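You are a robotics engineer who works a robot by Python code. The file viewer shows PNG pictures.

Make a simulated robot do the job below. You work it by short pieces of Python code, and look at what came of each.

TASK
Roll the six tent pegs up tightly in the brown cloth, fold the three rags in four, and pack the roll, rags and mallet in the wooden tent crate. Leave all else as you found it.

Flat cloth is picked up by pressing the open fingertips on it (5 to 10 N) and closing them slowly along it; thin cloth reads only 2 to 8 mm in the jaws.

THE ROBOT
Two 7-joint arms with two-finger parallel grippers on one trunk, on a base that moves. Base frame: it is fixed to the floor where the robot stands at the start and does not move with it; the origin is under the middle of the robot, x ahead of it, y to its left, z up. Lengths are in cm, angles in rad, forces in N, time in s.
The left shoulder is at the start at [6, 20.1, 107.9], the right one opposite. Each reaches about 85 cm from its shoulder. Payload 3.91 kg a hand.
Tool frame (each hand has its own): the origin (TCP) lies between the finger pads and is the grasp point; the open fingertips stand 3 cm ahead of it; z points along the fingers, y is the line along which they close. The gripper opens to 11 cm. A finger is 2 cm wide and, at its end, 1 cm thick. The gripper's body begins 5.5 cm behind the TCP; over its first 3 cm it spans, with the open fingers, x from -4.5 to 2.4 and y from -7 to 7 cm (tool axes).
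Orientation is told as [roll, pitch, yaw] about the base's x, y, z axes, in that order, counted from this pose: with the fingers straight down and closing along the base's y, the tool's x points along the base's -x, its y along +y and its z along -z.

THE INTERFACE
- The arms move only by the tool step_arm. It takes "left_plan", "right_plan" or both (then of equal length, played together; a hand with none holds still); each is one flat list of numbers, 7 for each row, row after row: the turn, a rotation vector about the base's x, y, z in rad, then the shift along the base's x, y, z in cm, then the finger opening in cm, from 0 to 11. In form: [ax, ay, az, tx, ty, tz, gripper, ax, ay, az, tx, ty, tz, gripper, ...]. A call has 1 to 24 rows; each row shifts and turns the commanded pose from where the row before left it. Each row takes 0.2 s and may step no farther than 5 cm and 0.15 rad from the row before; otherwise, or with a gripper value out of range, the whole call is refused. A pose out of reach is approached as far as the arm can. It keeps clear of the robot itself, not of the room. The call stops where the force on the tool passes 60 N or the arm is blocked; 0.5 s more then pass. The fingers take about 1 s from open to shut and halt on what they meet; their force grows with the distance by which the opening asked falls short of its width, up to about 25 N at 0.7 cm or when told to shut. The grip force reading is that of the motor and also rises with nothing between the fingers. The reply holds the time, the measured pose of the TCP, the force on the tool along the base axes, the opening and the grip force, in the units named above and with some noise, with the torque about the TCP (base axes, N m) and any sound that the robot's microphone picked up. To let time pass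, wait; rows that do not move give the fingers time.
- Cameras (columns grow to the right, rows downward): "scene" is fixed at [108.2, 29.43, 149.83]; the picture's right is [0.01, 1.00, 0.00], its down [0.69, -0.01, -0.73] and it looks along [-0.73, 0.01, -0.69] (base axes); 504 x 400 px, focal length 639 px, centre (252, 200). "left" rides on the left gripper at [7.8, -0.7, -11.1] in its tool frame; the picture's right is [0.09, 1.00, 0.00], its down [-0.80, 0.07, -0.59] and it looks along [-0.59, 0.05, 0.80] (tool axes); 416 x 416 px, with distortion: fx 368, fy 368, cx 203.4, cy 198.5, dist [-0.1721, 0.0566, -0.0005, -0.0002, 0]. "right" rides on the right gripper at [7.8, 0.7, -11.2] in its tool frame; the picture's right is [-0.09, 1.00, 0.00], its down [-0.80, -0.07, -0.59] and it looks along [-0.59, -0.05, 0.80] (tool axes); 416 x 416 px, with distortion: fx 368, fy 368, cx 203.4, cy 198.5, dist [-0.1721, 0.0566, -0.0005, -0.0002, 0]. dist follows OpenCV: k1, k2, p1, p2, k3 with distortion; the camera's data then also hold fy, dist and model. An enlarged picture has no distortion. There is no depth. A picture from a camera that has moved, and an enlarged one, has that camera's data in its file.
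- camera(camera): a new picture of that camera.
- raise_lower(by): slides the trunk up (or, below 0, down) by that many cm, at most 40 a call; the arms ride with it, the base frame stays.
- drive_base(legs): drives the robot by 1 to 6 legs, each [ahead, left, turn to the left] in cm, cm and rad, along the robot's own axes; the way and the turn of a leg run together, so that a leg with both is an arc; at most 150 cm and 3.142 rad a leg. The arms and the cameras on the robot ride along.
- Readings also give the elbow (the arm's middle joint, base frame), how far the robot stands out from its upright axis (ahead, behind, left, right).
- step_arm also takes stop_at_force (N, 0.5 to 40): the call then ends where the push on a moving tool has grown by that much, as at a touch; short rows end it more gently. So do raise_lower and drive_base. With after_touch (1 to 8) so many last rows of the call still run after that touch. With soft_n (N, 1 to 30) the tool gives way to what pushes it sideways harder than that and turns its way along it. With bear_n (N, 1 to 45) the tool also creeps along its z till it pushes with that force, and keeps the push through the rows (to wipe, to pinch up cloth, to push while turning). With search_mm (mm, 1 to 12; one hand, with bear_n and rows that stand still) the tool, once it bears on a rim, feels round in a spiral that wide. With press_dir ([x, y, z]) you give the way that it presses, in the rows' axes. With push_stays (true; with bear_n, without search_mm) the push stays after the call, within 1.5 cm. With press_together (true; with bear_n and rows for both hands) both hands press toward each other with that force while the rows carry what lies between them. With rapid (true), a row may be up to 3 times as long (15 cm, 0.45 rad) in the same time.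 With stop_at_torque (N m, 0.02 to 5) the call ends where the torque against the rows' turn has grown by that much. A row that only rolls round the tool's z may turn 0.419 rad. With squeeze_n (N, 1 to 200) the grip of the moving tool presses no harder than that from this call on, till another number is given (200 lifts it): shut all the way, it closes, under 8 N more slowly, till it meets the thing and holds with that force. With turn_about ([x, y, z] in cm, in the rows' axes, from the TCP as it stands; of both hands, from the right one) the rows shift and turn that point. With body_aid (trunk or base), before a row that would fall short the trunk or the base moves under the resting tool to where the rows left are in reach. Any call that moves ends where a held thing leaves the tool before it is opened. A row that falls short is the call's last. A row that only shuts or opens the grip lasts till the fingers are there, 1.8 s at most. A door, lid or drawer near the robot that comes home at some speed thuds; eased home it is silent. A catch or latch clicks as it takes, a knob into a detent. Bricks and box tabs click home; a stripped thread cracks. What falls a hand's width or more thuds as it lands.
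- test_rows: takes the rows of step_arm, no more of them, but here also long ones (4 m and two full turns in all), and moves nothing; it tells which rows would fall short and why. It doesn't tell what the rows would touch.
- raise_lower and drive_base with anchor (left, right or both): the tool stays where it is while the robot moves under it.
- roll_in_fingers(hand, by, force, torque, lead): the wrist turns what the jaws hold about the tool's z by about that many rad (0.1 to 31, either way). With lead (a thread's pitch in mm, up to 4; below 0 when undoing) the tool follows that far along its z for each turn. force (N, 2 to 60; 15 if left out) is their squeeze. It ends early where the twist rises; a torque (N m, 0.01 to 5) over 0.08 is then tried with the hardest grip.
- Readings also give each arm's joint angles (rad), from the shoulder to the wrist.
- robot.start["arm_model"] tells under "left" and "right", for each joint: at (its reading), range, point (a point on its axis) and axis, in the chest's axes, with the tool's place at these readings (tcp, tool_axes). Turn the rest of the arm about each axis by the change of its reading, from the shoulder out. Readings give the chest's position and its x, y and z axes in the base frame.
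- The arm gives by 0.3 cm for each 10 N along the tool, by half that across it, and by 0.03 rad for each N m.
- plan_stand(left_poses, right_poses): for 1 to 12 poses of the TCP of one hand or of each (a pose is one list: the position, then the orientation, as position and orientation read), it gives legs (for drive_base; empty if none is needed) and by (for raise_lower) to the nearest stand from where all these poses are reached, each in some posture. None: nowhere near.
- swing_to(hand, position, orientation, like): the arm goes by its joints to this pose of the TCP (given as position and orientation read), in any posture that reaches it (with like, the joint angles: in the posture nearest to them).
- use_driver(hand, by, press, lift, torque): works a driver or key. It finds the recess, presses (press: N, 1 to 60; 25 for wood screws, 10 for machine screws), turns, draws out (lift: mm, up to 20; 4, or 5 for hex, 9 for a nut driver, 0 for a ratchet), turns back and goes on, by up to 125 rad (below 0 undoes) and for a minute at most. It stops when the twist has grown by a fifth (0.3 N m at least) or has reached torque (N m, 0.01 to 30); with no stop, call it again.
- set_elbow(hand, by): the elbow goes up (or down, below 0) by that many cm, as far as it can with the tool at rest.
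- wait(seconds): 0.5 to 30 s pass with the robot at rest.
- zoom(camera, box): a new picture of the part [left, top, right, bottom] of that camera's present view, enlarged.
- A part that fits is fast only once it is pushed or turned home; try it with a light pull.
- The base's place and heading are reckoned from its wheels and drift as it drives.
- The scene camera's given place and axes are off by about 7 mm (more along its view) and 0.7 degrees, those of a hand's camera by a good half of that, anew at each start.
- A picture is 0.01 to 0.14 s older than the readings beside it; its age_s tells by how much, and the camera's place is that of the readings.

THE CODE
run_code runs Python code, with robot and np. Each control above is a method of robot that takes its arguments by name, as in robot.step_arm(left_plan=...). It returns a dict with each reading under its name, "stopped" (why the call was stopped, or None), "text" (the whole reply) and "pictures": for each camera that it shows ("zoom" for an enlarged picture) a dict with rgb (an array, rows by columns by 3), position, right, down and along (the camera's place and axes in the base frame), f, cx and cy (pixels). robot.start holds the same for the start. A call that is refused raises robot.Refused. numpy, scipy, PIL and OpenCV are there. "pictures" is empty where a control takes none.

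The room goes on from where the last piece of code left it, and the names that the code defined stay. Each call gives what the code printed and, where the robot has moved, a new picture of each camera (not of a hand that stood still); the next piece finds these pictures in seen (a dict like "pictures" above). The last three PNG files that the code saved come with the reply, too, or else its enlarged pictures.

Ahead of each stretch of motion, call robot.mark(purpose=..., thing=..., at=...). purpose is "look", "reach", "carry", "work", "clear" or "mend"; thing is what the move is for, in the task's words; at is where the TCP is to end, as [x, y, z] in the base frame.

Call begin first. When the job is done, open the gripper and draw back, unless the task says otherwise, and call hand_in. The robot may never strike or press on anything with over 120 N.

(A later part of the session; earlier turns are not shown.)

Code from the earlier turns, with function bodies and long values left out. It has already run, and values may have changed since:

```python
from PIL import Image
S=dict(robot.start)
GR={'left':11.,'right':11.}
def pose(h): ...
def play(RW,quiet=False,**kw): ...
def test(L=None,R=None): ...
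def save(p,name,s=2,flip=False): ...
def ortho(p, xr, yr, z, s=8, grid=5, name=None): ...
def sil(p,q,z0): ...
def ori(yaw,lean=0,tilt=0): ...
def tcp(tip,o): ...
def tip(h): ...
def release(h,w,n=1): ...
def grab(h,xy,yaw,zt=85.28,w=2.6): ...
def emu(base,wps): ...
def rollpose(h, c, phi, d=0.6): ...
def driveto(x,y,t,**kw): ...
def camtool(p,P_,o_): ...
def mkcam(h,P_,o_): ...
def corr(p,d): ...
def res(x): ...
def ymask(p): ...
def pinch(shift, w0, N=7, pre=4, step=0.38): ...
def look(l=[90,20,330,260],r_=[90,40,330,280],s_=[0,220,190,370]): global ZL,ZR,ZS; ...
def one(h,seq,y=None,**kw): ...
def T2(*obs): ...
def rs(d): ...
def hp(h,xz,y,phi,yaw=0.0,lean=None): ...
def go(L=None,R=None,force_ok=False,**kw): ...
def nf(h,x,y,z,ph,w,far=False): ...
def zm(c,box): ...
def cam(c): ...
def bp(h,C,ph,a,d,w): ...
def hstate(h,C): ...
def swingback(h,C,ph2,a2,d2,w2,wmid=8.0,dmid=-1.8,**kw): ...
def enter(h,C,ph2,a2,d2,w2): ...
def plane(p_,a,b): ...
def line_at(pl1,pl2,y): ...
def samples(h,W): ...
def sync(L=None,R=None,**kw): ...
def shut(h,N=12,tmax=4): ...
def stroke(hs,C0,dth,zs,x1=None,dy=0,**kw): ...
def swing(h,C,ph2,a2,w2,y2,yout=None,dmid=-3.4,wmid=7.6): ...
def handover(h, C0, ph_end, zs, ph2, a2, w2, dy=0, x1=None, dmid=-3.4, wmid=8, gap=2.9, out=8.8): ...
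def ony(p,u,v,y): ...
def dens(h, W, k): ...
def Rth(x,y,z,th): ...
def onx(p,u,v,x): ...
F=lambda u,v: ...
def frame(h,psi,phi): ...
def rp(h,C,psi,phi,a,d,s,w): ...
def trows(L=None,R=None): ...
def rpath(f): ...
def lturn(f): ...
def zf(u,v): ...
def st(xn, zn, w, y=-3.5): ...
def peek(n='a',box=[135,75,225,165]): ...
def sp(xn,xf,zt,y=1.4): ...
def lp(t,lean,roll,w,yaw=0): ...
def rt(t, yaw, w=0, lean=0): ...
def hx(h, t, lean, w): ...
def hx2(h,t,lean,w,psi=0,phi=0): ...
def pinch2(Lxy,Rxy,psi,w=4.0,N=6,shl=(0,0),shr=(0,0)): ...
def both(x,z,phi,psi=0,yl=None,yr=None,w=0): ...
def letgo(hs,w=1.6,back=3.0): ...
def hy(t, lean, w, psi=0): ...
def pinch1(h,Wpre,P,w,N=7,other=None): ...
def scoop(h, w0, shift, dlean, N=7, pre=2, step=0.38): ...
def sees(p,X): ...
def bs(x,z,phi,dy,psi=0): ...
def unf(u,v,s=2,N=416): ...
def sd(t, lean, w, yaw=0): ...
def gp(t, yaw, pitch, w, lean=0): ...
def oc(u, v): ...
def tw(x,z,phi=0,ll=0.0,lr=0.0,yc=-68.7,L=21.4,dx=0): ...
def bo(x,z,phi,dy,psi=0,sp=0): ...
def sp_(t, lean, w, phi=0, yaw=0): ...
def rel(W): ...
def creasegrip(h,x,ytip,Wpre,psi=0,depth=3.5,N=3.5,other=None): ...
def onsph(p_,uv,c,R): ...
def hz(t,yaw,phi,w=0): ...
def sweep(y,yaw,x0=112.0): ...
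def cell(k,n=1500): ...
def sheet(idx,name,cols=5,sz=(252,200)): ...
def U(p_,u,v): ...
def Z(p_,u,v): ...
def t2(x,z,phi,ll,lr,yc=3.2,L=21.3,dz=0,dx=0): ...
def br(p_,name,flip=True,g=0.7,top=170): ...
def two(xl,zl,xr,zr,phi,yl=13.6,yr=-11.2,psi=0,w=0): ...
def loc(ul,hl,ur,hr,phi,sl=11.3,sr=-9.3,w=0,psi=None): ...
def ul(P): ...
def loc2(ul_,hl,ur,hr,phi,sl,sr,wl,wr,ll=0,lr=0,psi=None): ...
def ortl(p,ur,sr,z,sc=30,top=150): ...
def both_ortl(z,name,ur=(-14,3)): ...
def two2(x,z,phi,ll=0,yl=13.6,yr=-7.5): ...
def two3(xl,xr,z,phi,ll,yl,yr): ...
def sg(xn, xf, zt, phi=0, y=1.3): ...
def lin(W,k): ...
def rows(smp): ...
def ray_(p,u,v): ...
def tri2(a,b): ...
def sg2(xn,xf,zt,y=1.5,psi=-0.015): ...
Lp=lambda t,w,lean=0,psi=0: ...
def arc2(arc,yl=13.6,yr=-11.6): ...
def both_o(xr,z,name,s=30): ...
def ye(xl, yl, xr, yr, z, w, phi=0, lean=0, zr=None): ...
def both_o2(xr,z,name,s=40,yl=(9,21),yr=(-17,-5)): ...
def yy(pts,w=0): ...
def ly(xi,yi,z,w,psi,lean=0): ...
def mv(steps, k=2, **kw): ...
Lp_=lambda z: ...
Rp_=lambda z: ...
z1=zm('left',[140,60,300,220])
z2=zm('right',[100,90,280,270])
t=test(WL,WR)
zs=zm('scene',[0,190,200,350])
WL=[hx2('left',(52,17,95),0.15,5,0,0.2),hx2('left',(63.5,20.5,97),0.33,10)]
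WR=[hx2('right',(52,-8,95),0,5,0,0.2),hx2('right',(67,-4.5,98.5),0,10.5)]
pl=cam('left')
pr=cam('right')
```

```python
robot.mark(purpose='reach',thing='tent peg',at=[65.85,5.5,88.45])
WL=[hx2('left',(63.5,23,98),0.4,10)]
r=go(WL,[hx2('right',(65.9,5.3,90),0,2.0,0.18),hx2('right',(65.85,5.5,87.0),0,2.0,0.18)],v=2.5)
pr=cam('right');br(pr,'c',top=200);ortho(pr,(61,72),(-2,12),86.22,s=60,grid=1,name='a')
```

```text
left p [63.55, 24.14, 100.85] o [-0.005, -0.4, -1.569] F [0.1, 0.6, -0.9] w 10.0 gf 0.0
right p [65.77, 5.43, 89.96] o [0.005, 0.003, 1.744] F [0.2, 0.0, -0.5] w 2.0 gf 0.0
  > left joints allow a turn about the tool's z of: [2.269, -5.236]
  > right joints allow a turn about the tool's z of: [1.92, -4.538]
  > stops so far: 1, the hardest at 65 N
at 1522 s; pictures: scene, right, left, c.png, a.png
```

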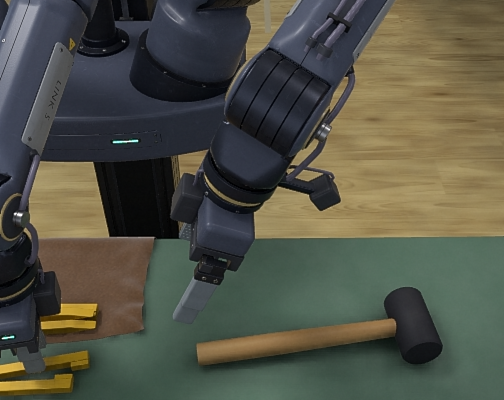

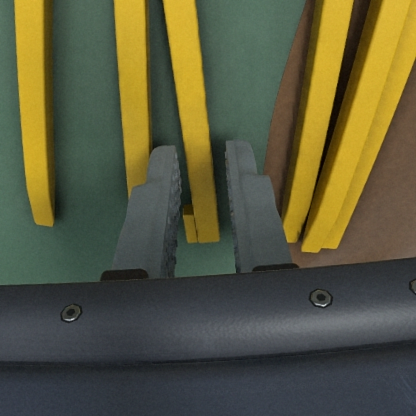

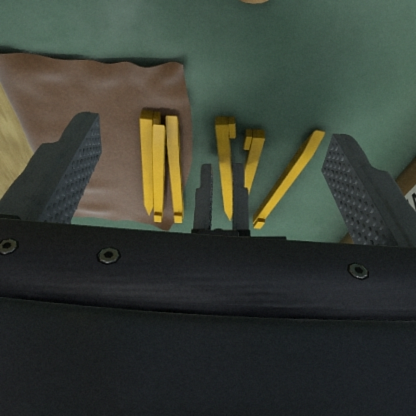

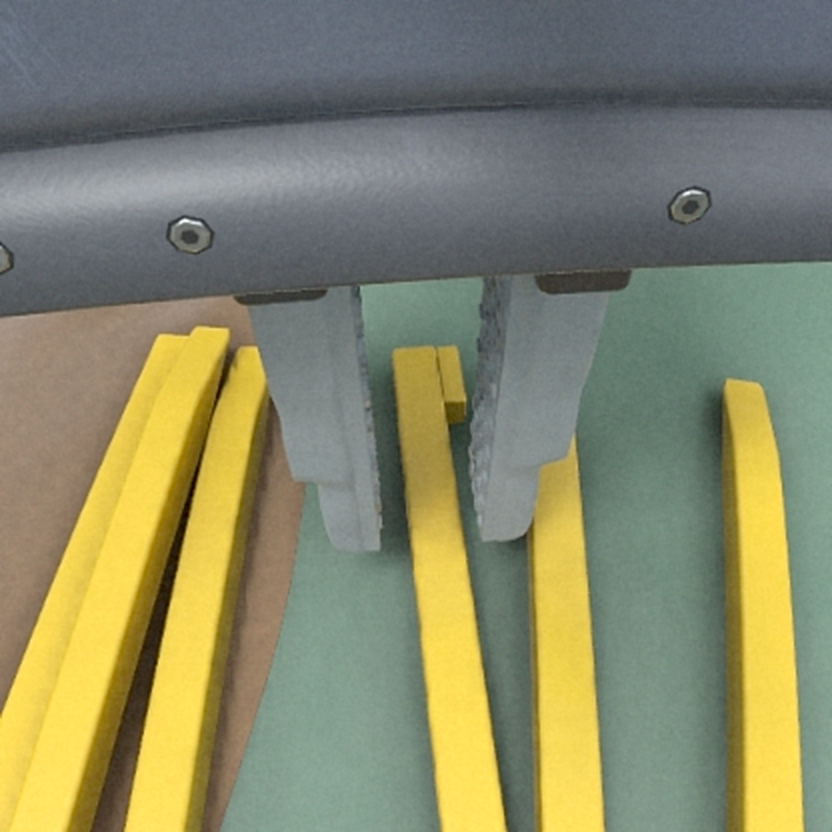

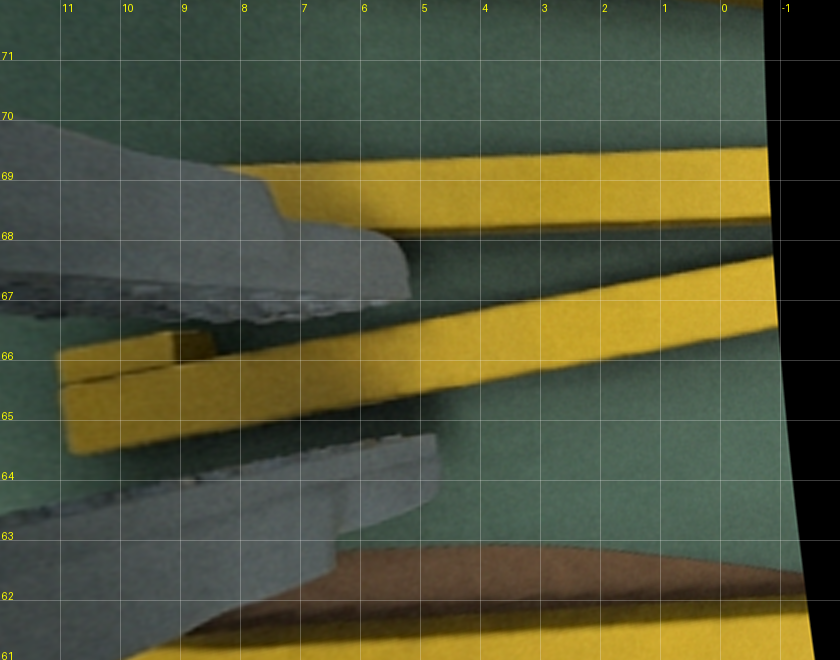

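```python
r=go(R=[hx2('right',(65.82,5.5,85.4),0,2.0,0.18)],v=0.6,stop_at_force=3,quiet=True)
if not r['stopped']:
    r=play({'right':[[0,0,0,0.07,0,0,1.6],[0,0,0,0.06,0,0,0]]},squeeze_n=14,quiet=True)
    r=shut('right',14)
if not r['stopped'] and 1.0<S['right_gripper_width']<1.35:
    robot.mark(purpose='carry',thing='tent peg',at=[76.2,4.8,88.4])
    r=go(R=[hx2('right',(66.1,5.5,88.2),0,0,0.18),hx2('right',(71,5.1,88.8),0,0,0.05),hx2('right',(76.2,4.8,88.0),0,0,-0.07),hx2('right',(76.2,4.8,86.0),0,0,-0.07)],v=2,quiet=True)
    r=go(R=[hx2('right',(76.2,4.8,85.35),0,0,-0.07)],v=0.3,stop_at_force=2.5)
    r=play({'right':[[0,0,0,0.15,0,0,1.8],[0,0,0,0,0,0,1.8],[0,0,0,0,0,0.3,1.8],[0,0,0,0,0,1.3,1.8]]},squeeze_n=200,quiet=True)
    robot.mark(purpose='reach',thing='three tent pegs (bottom row)',at=[72.5,1.0,88.3])
    r=go(R=[hx2('right',(74.5,3,88.6),0,5,-0.04),hx2('right',(72.5,1.0,88.6),0,9.8,-0.02)],v=1.5)
pr=cam('right');pl=cam('left');br(pl,'b',top=140);br(pr,'c',top=200);ortho(pr,(64,80),(-8,14),86.22,s=44,grid=1,name='a')
```

```text
right p [65.97, 5.53, 88.37] o [-0.003, -0.002, 1.752] F [0.3, -0.1, -0.5] w 1.13 gf 15.2
  > right joints allow a turn about the tool's z of: [1.92, -4.538]
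  > stops so far: 1, the hardest at 65 N
right p [76.25, 4.77, 88.46] o [0.005, 0.0, 1.505] F [0.2, -0.2, -0.7] w 1.13 gf 15.1
STOPPED: stopped in row 3 (right hand): the force on the tool changed by as much as was asked; the commanded pose now lies on the row's line, as far along as the tool got
  > right joints allow a turn about the tool's z of: [1.571, -4.712]
  > stops so far: 1, the hardest at 65 N
  > stopped in row 3 (right hand): the force on the tool changed by as much as was asked; the commanded pose now lies on the row's line, as far along as the tool got
right p [72.49, 1.06, 91.63] o [-0.002, 0.002, 1.55] F [0.5, 0.1, -0.6] w 9.77 gf 0.0
  > right joints allow a turn about the tool's z of: [1.745, -4.712]
  > stops so far: 1, the hardest at 65 N
at 1531 s; pictures: scene, right, b.png, c.png, a.png
```

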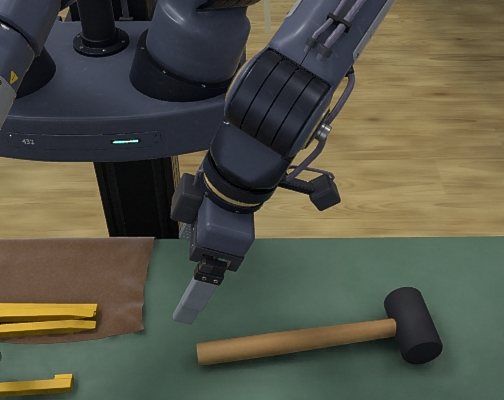

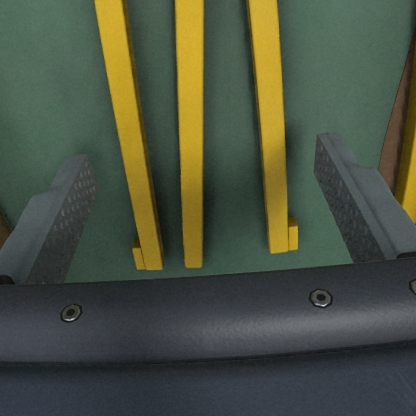

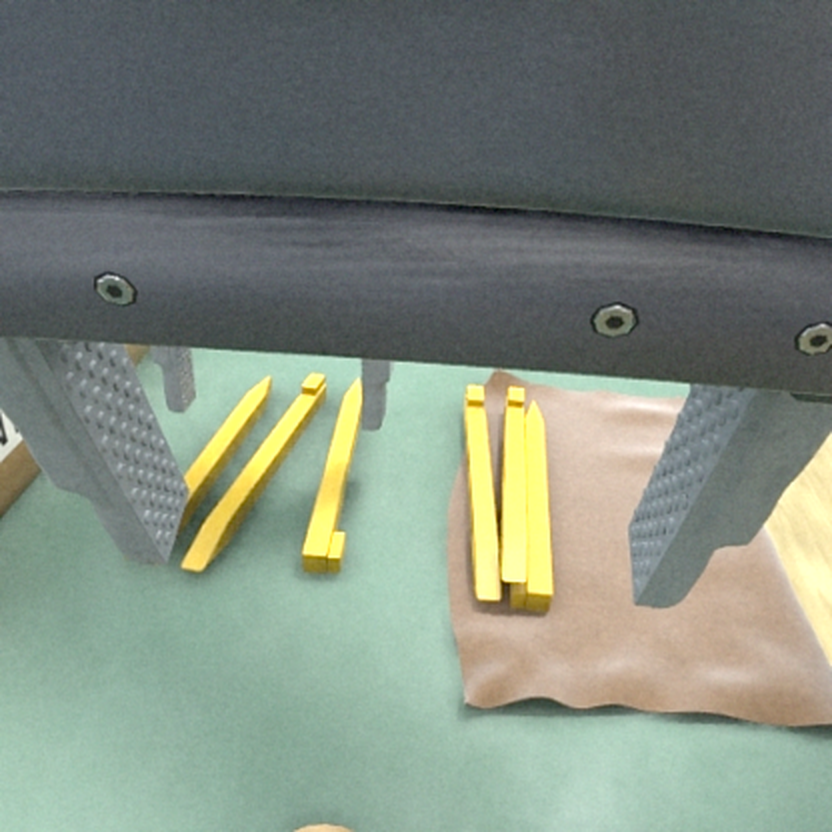

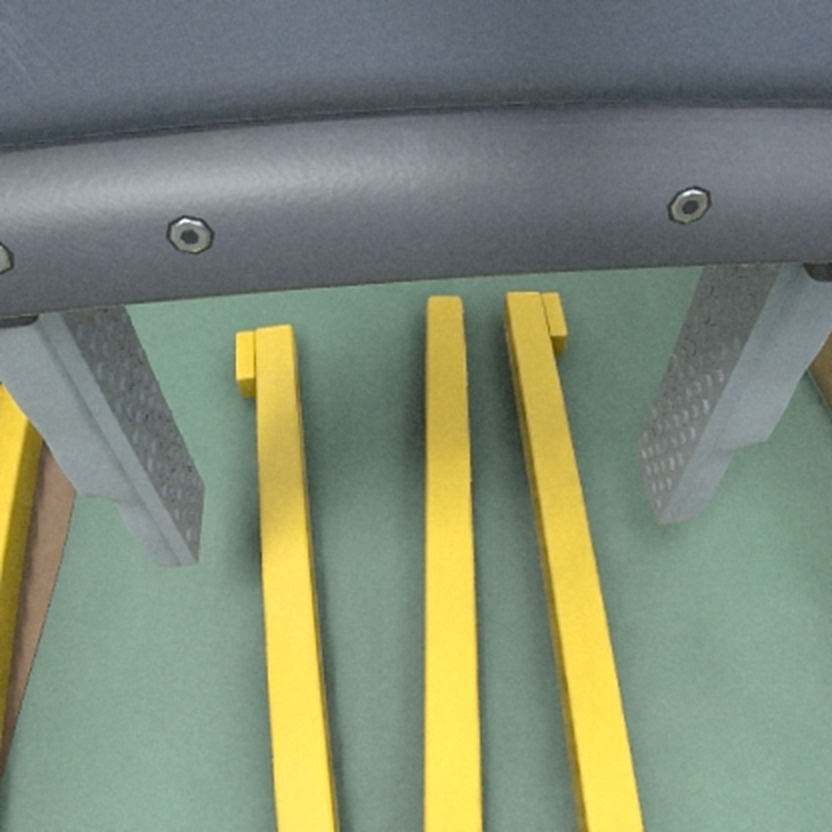

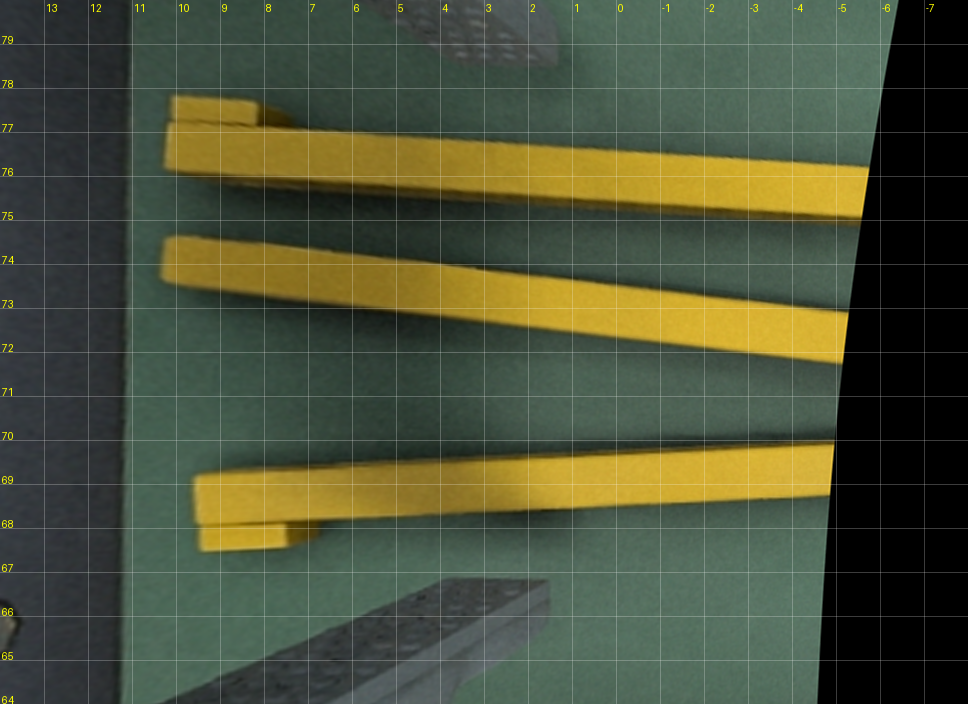

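```python
def s3(xn,xf,z,y,psi=-0.02): return hx2('right',((xn+xf)/2,y,z),0,xf-xn,psi,0)
r=go(R=[s3(67.8,77.4,86.0,0.7),s3(68.1,77.3,85.35,0.7)],v=1.2,quiet=True)
r=play({'right':dens('right',[s3(69.0,77.2,85.35,0.9),s3(70.0,77.1,85.35,1.3),s3(70.9,76.9,85.35,1.6),s3(71.1,76.0,85.35,1.6),s3(71.25,75.2,85.35,1.6)],2)+[[0,0,0,-0.15,0,0,0]]},squeeze_n=14,quiet=True)
r=shut('right',14)
if 3.3<S['right_gripper_width']<3.8:
    robot.mark(purpose='carry',thing='three tent pegs (bottom row)',at=[51.7,2.3,88.5])
    t0=tip('right')
    r=go(R=[hx2('right',t0+[0,0,1.0],0,0,-0.02),hx2('right',t0+[-1,0,3.3],0,0,-0.02),hx2('right',(57,2.1,89.2),0,0,-0.01),hx2('right',(52.5,2.3,88.3),0,0,0),hx2('right',(51.7,2.3,87.0),0,0,0)],v=2)
pr=cam('right');pl=cam('left');br(pl,'b',top=140);br(pr,'c',top=200)
zs=zm('scene',[0,220,200,380]);im=ortho(zs,(43,66),(-4,20),85.3,s=36,grid=1);im.save('a.png')
```

```text
right p [73.04, 1.58, 88.45] o [0.0, 0.002, 1.548] F [0.4, 0.2, -0.1] w 3.54 gf 12.2
  > right joints allow a turn about the tool's z of: [1.745, -4.712]
  > stops so far: 1, the hardest at 65 N
right p [51.64, 2.34, 89.96] o [-0.004, 0.003, 1.574] F [0.3, -0.3, -1.5] w 3.54 gf 12.2
  > right joints allow a turn about the tool's z of: [1.92, -4.712]
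  > stops so far: 1, the hardest at 65 N
at 1540 s; pictures: scene, right, b.png, c.png, a.png
```

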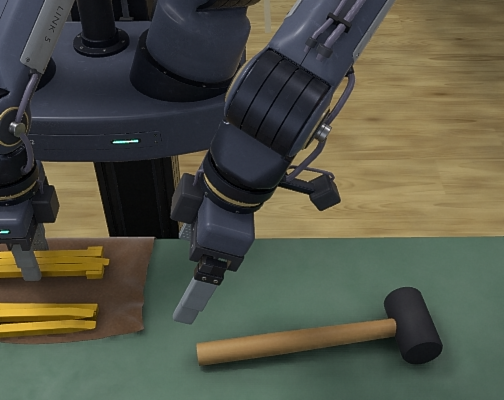

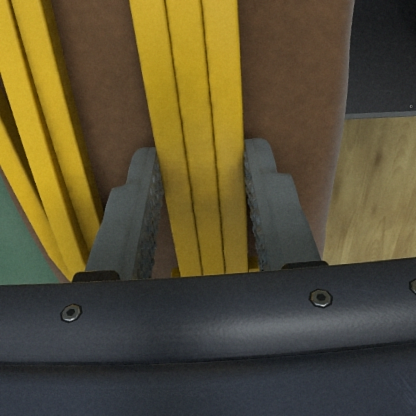

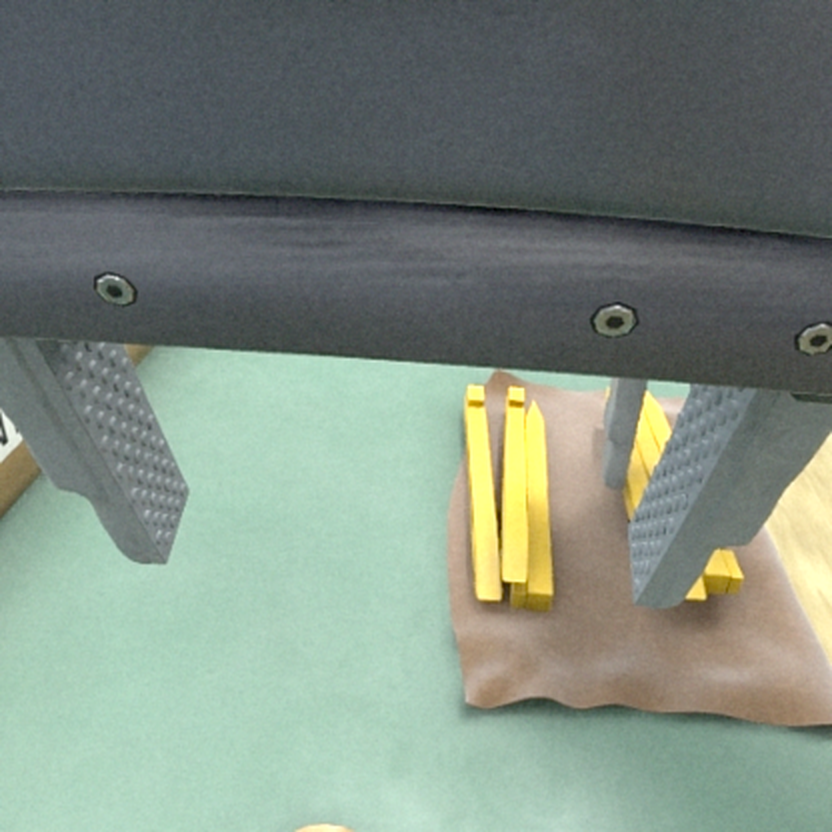

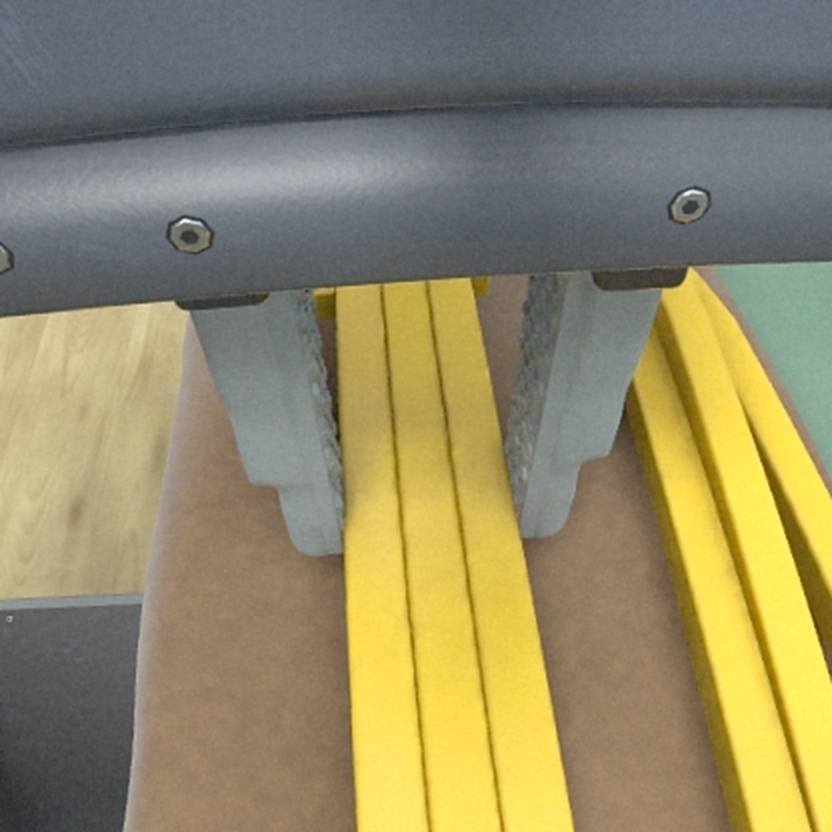

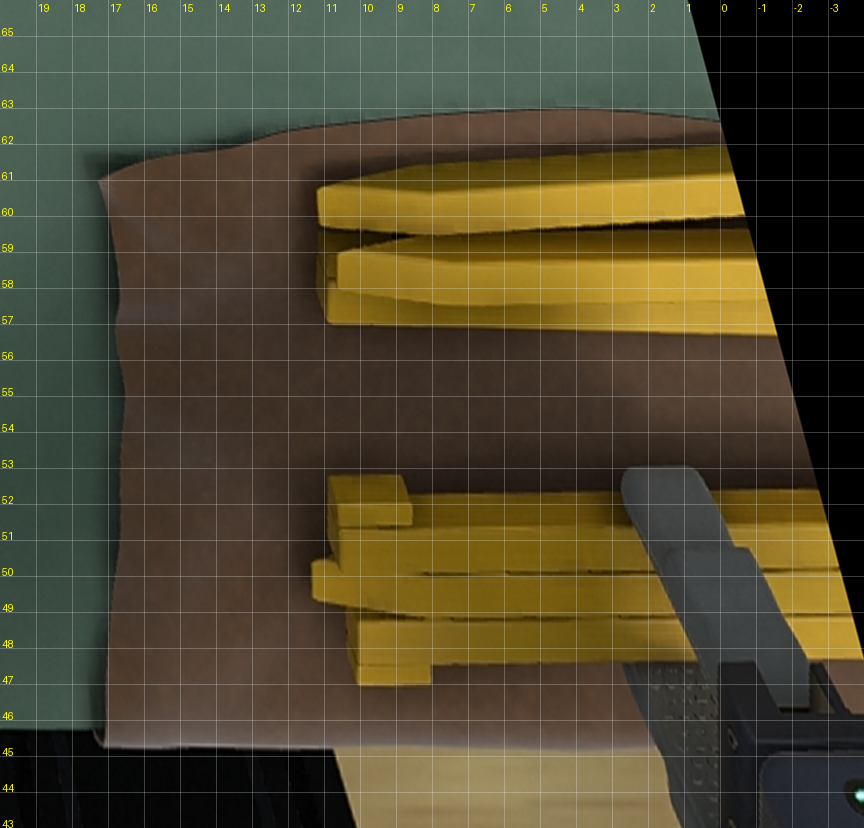

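```python
r=play({'right':[[0,0,0,0,0,-0.5,0]]*2+[[0,0,0,0,0,-0.1,0]]*5},stop_at_force=2.0,quiet=True)
print(tip('right'),r['stopped'])
r=play({'right':[[0,0,0,0,0,0,4.1],[0,0,0,0,0,0,4.1],[0,0,0,0,0,0.2,4.6],[0,0,0,0,0,0.8,5.0],[0,0,0,0,0,1.4,5.3]]},squeeze_n=200,quiet=True)
robot.mark(purpose='reach',thing='three tent pegs (top row)',at=[59.5,1.4,88.6])
r=go(R=[s3(52.5,58.3,88.8,2,0),s3(56.6,62.5,88.6,1.4,0)],v=1.8,quiet=True)
r=go(R=[s3(56.7,62.4,85.6,1.4,0)],v=1.0,stop_at_force=3)
pr=cam('right');pl=cam('left');br(pl,'b',top=140);br(pr,'c',top=200);ortho(pr,(48,66),(-8,8),86.4,s=44,grid=1,name='a')
```

```text
[51.682  2.295 85.48 ] None
right p [59.53, 1.39, 88.57] o [-0.003, -0.003, 1.573] F [0.3, -0.2, -0.7] w 5.74 gf 0.1
  > right joints allow a turn about the tool's z of: [1.92, -4.712]
  > stops so far: 1, the hardest at 65 N
at 1549 s; pictures: scene, right, b.png, c.png, a.png
```

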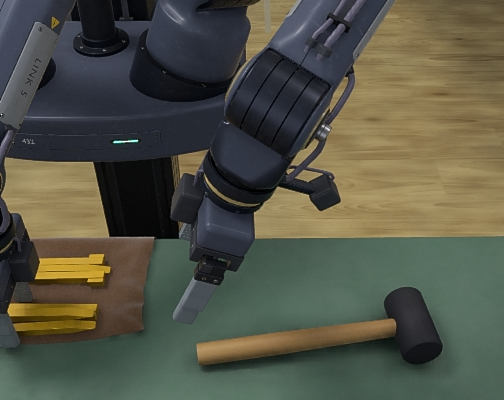

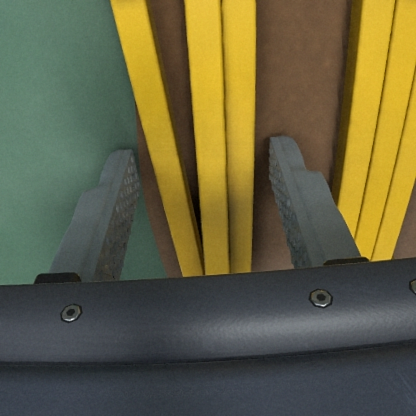

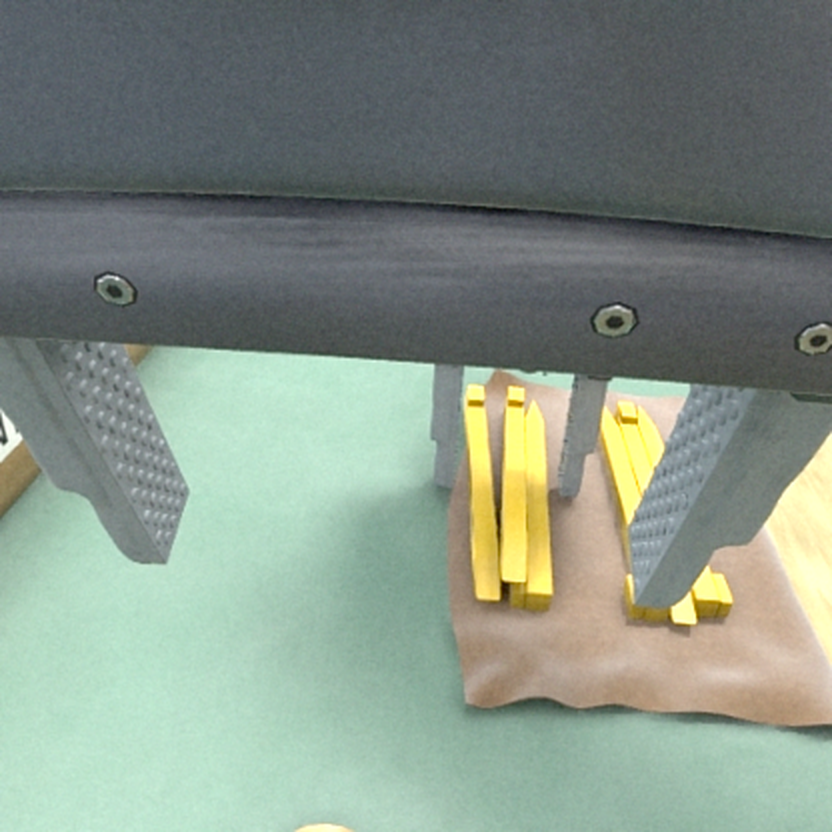

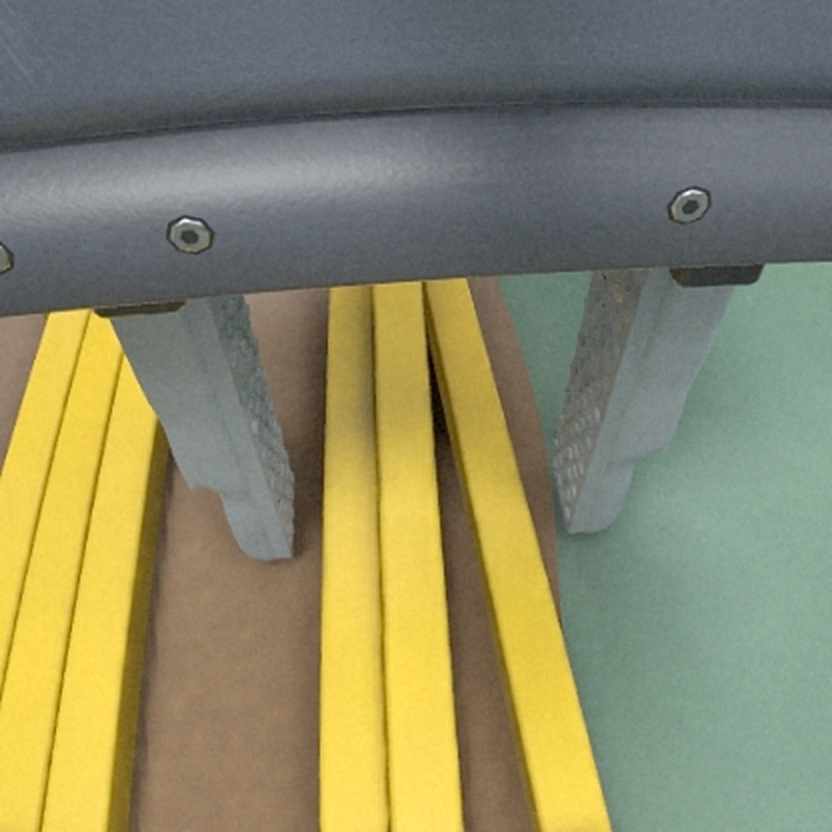

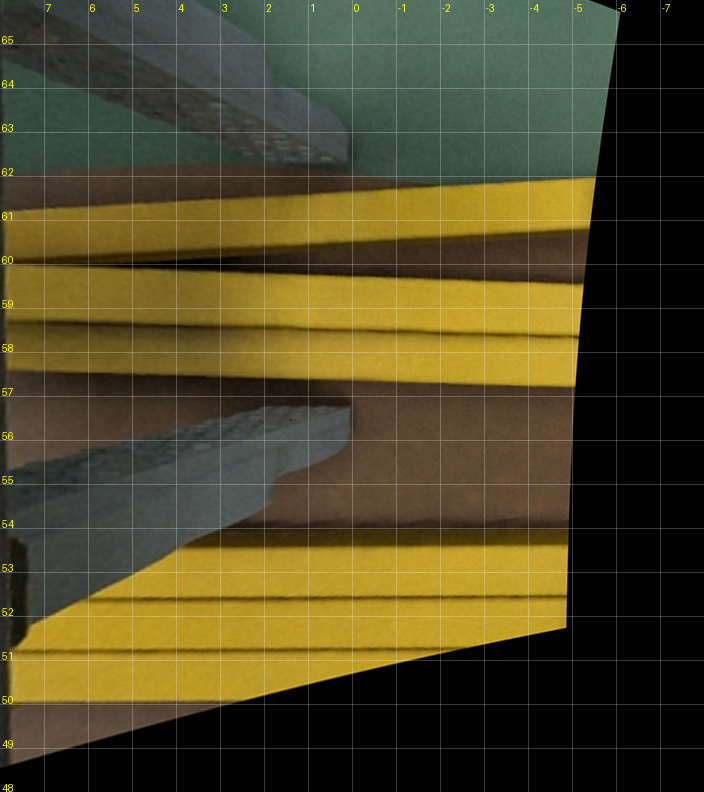

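```python
r=play({'right':dens('right',[s3(57.1,61.9,85.6,1.4,-0.015),s3(57.3,61.35,85.6,1.4,-0.025)],2)+[[0,0,0,-0.1,0,0,0]]},squeeze_n=14,quiet=True)
r=shut('right',14)
if 3.3<S['right_gripper_width']<3.9:
    robot.mark(purpose='carry',thing='three tent pegs (top row)',at=[51.7,1.7,89.8])
    t0=tip('right')
    r=go(R=[hx2('right',t0+[0,0,0.9],0,0,-0.025),hx2('right',t0+[-0.5,0,2.7],0,0,-0.02),hx2('right',(53,1.7,88.6),0,0,0),hx2('right',(51.7,1.7,88.0),0,0,0)],v=1.4)
pr=cam('right');pl=cam('left');br(pl,'b',top=140);br(pr,'c',top=200)
zs=zm('scene',[0,230,130,330]);Image.fromarray((255*np.clip(zs['rgb']/200,0,1)**0.7).astype('u1')).resize((1008,800),Image.LANCZOS).save('a.png')
```

```text
right p [59.18, 1.39, 88.67] o [0.003, 0.002, 1.543] F [0.0, -0.5, 1.2] w 3.51 gf 12.3
  > right joints allow a turn about the tool's z of: [1.92, -4.712]
  > stops so far: 1, the hardest at 65 N
right p [51.7, 1.73, 90.91] o [0.002, 0.004, 1.566] F [0.5, 0.0, -1.1] w 3.51 gf 12.0
  > right joints allow a turn about the tool's z of: [1.92, -4.712]
  > stops so far: 1, the hardest at 65 N
at 1554 s; pictures: scene, right, b.png, c.png, a.png
```

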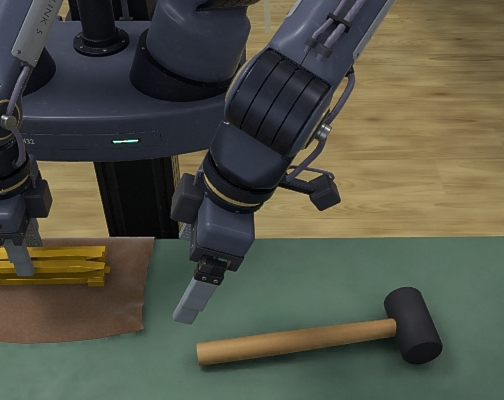

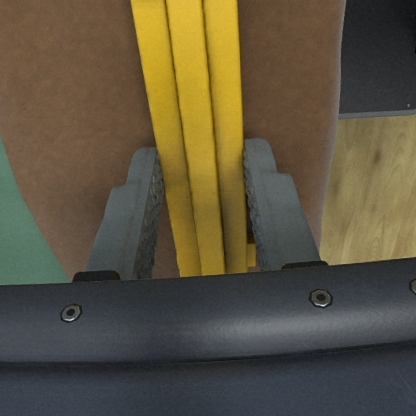

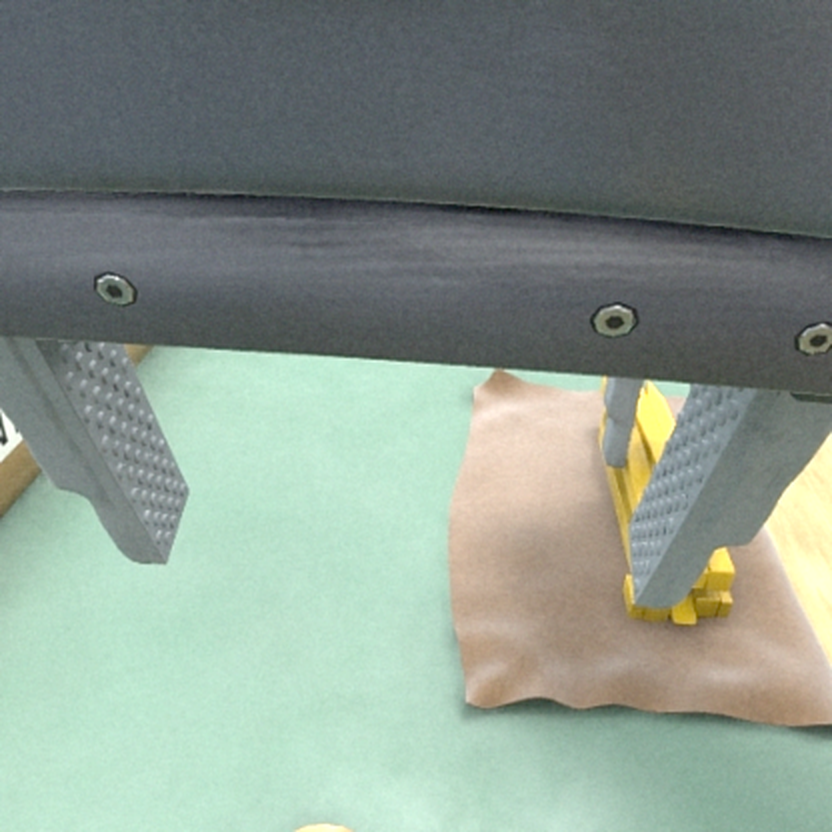

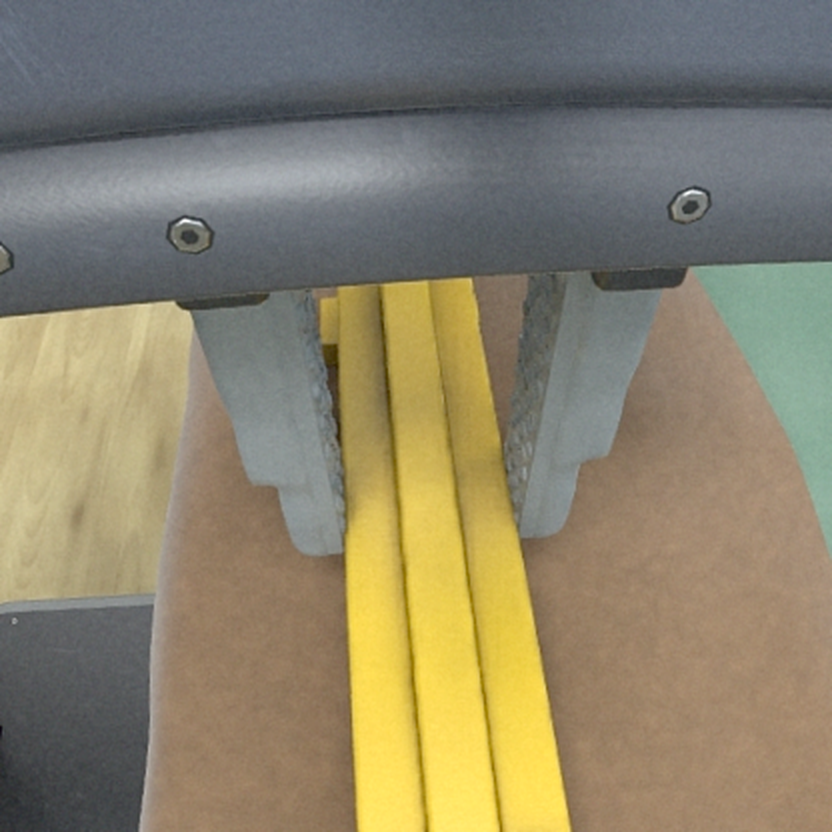

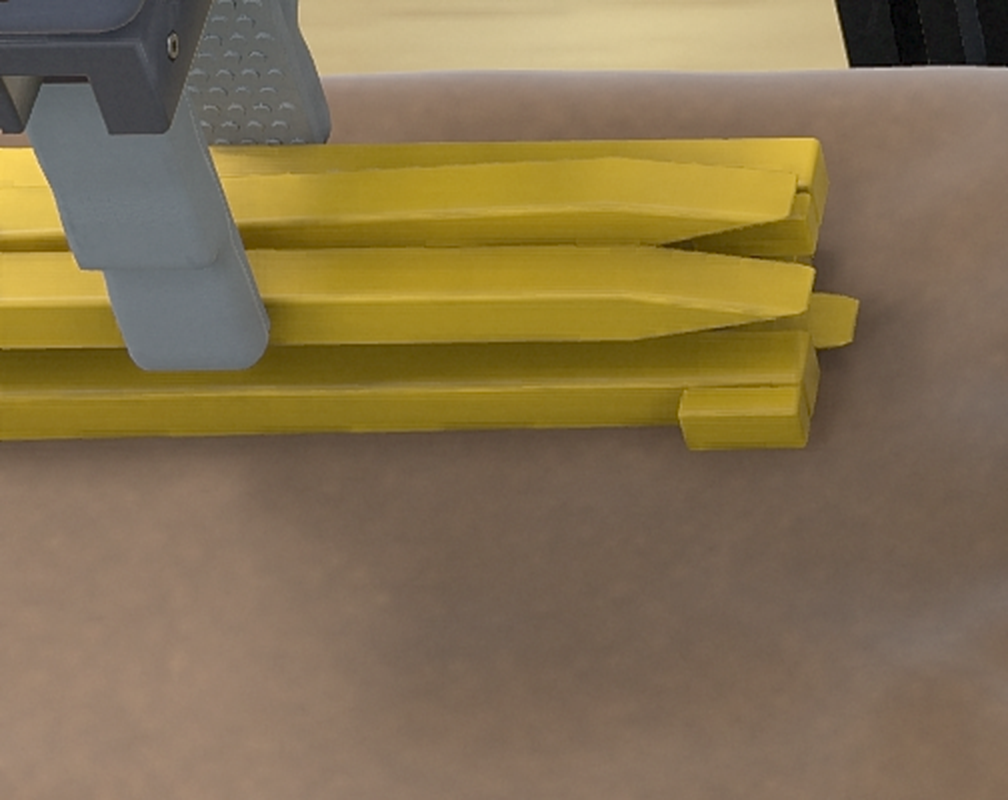

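```python
print(pose('left'),pose('right'))
print(tip('left'),tip('right'))
ps=cam('scene'); pl=cam('left'); pr=cam('right')
save(ps,'s.png') if False else None
```

```text
(array([ 63.57,  24.13, 100.83]), array([-0.005, -0.4  , -1.569])) (array([51.7 ,  1.73, 90.91]), array([0.002, 0.004, 1.566]))
[63.557 22.962 98.067] [51.694  1.718 87.91 ]
at 1557 s; pictures: none, as the robot has not moved
```

```python
br(pl,'l',flip=False); br(pr,'r',flip=False)
z=zm('scene',[60,170,260,370]); Image.fromarray(z['rgb']).resize((900,900),Image.LANCZOS).save('z.png')
print(S['left_contact_force'],S['right_contact_force'],S['right_grasp_force'],GR)
```

```text
[0.4, 0.6, -0.9] [0.5, 0.0, -1.1] 12.0 {'left': 10.0, 'right': 0.0}
at 1559 s; pictures: l.png, r.png, z.png
```

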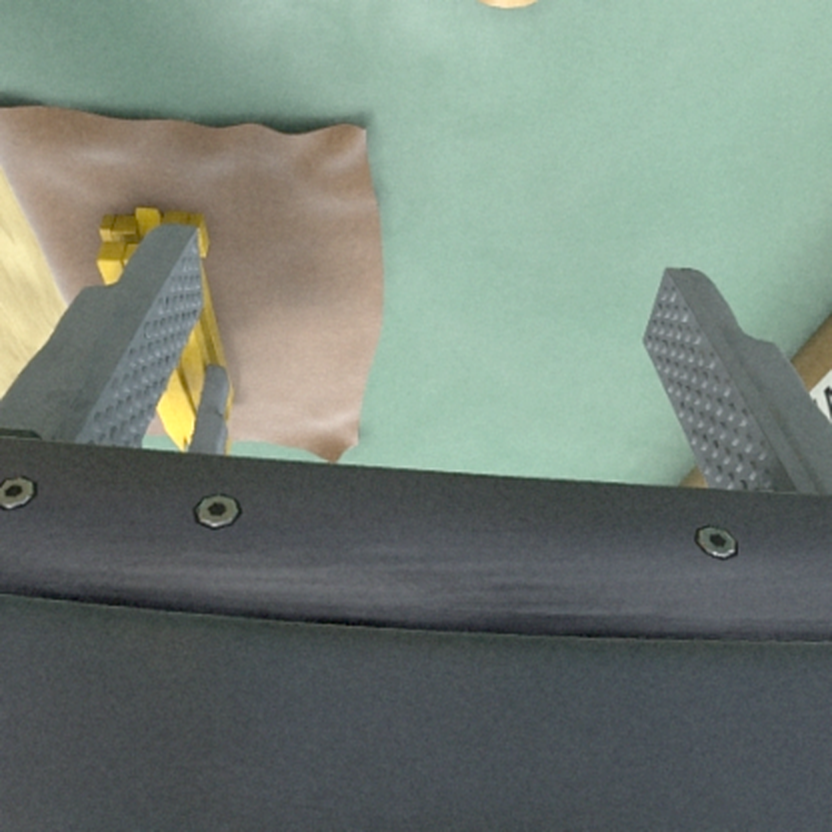

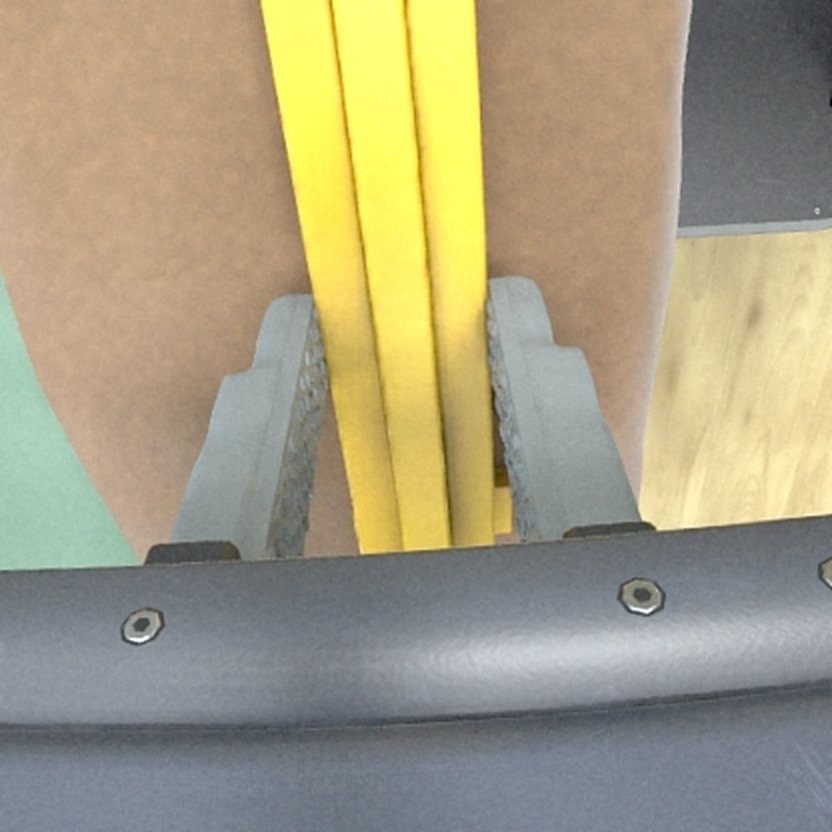

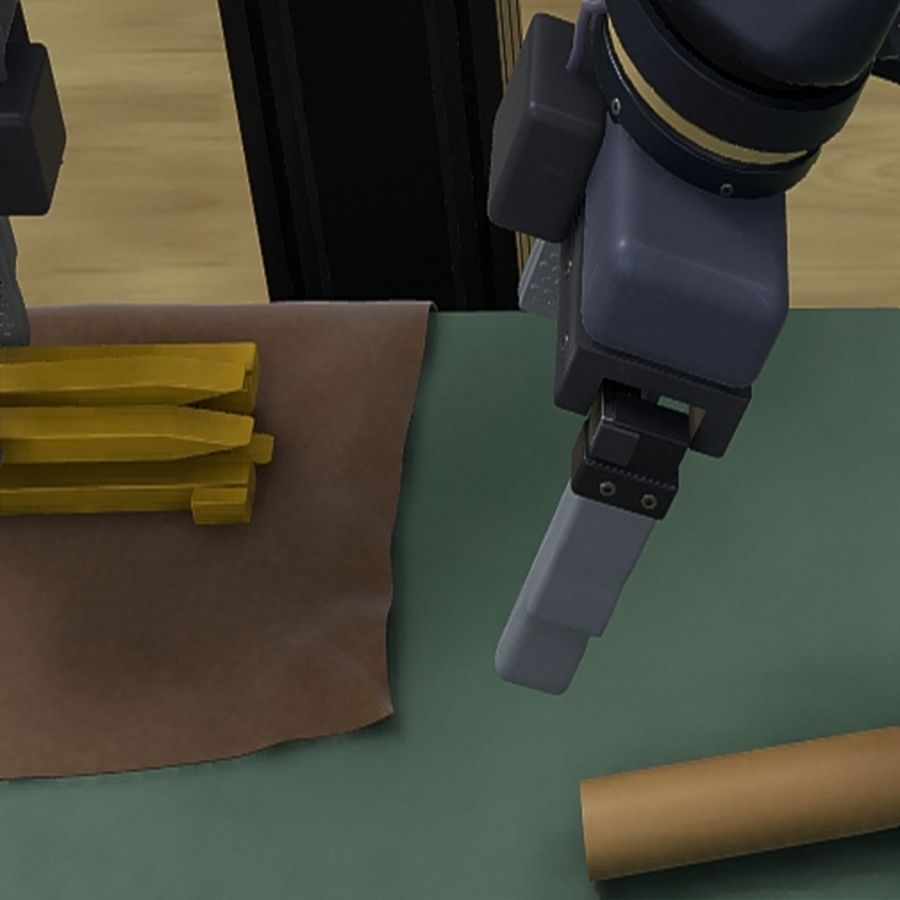

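```python
robot.mark(purpose='carry',thing='tent pegs',at=[51.7,1.73,89.8])
r=play({'right':[[0,0,0,0,0,-0.22,0]]*5},stop_at_force=2.5)
print(tip('right'))
pl=cam('left');pr=cam('right')
z=zm('scene',[60,190,200,300]); Image.fromarray(z['rgb']).resize((980,770),Image.LANCZOS).save('z.png')
z2=zm('left',[20,80,150,210]); br(z2,'l',flip=False,top=230,g=0.9)
```

```text
right p [51.67, 1.76, 90.09] o [0.002, 0.009, 1.566] F [0.2, -0.2, -1.4] w 3.51 gf 12.7
STOPPED: stopped in row 5 (right hand): the force on the tool changed by as much as was asked; the commanded pose now lies on the row's line, as far along as the tool got
  > right joints allow a turn about the tool's z of: [1.92, -4.712]
  > stops so far: 1, the hardest at 65 N
  > stopped in row 5 (right hand): the force on the tool changed by as much as was asked; the commanded pose now lies on the row's line, as far along as the tool got
[51.664  1.733 87.09 ]
at 1562 s; pictures: scene, right, z.png, l.png
```

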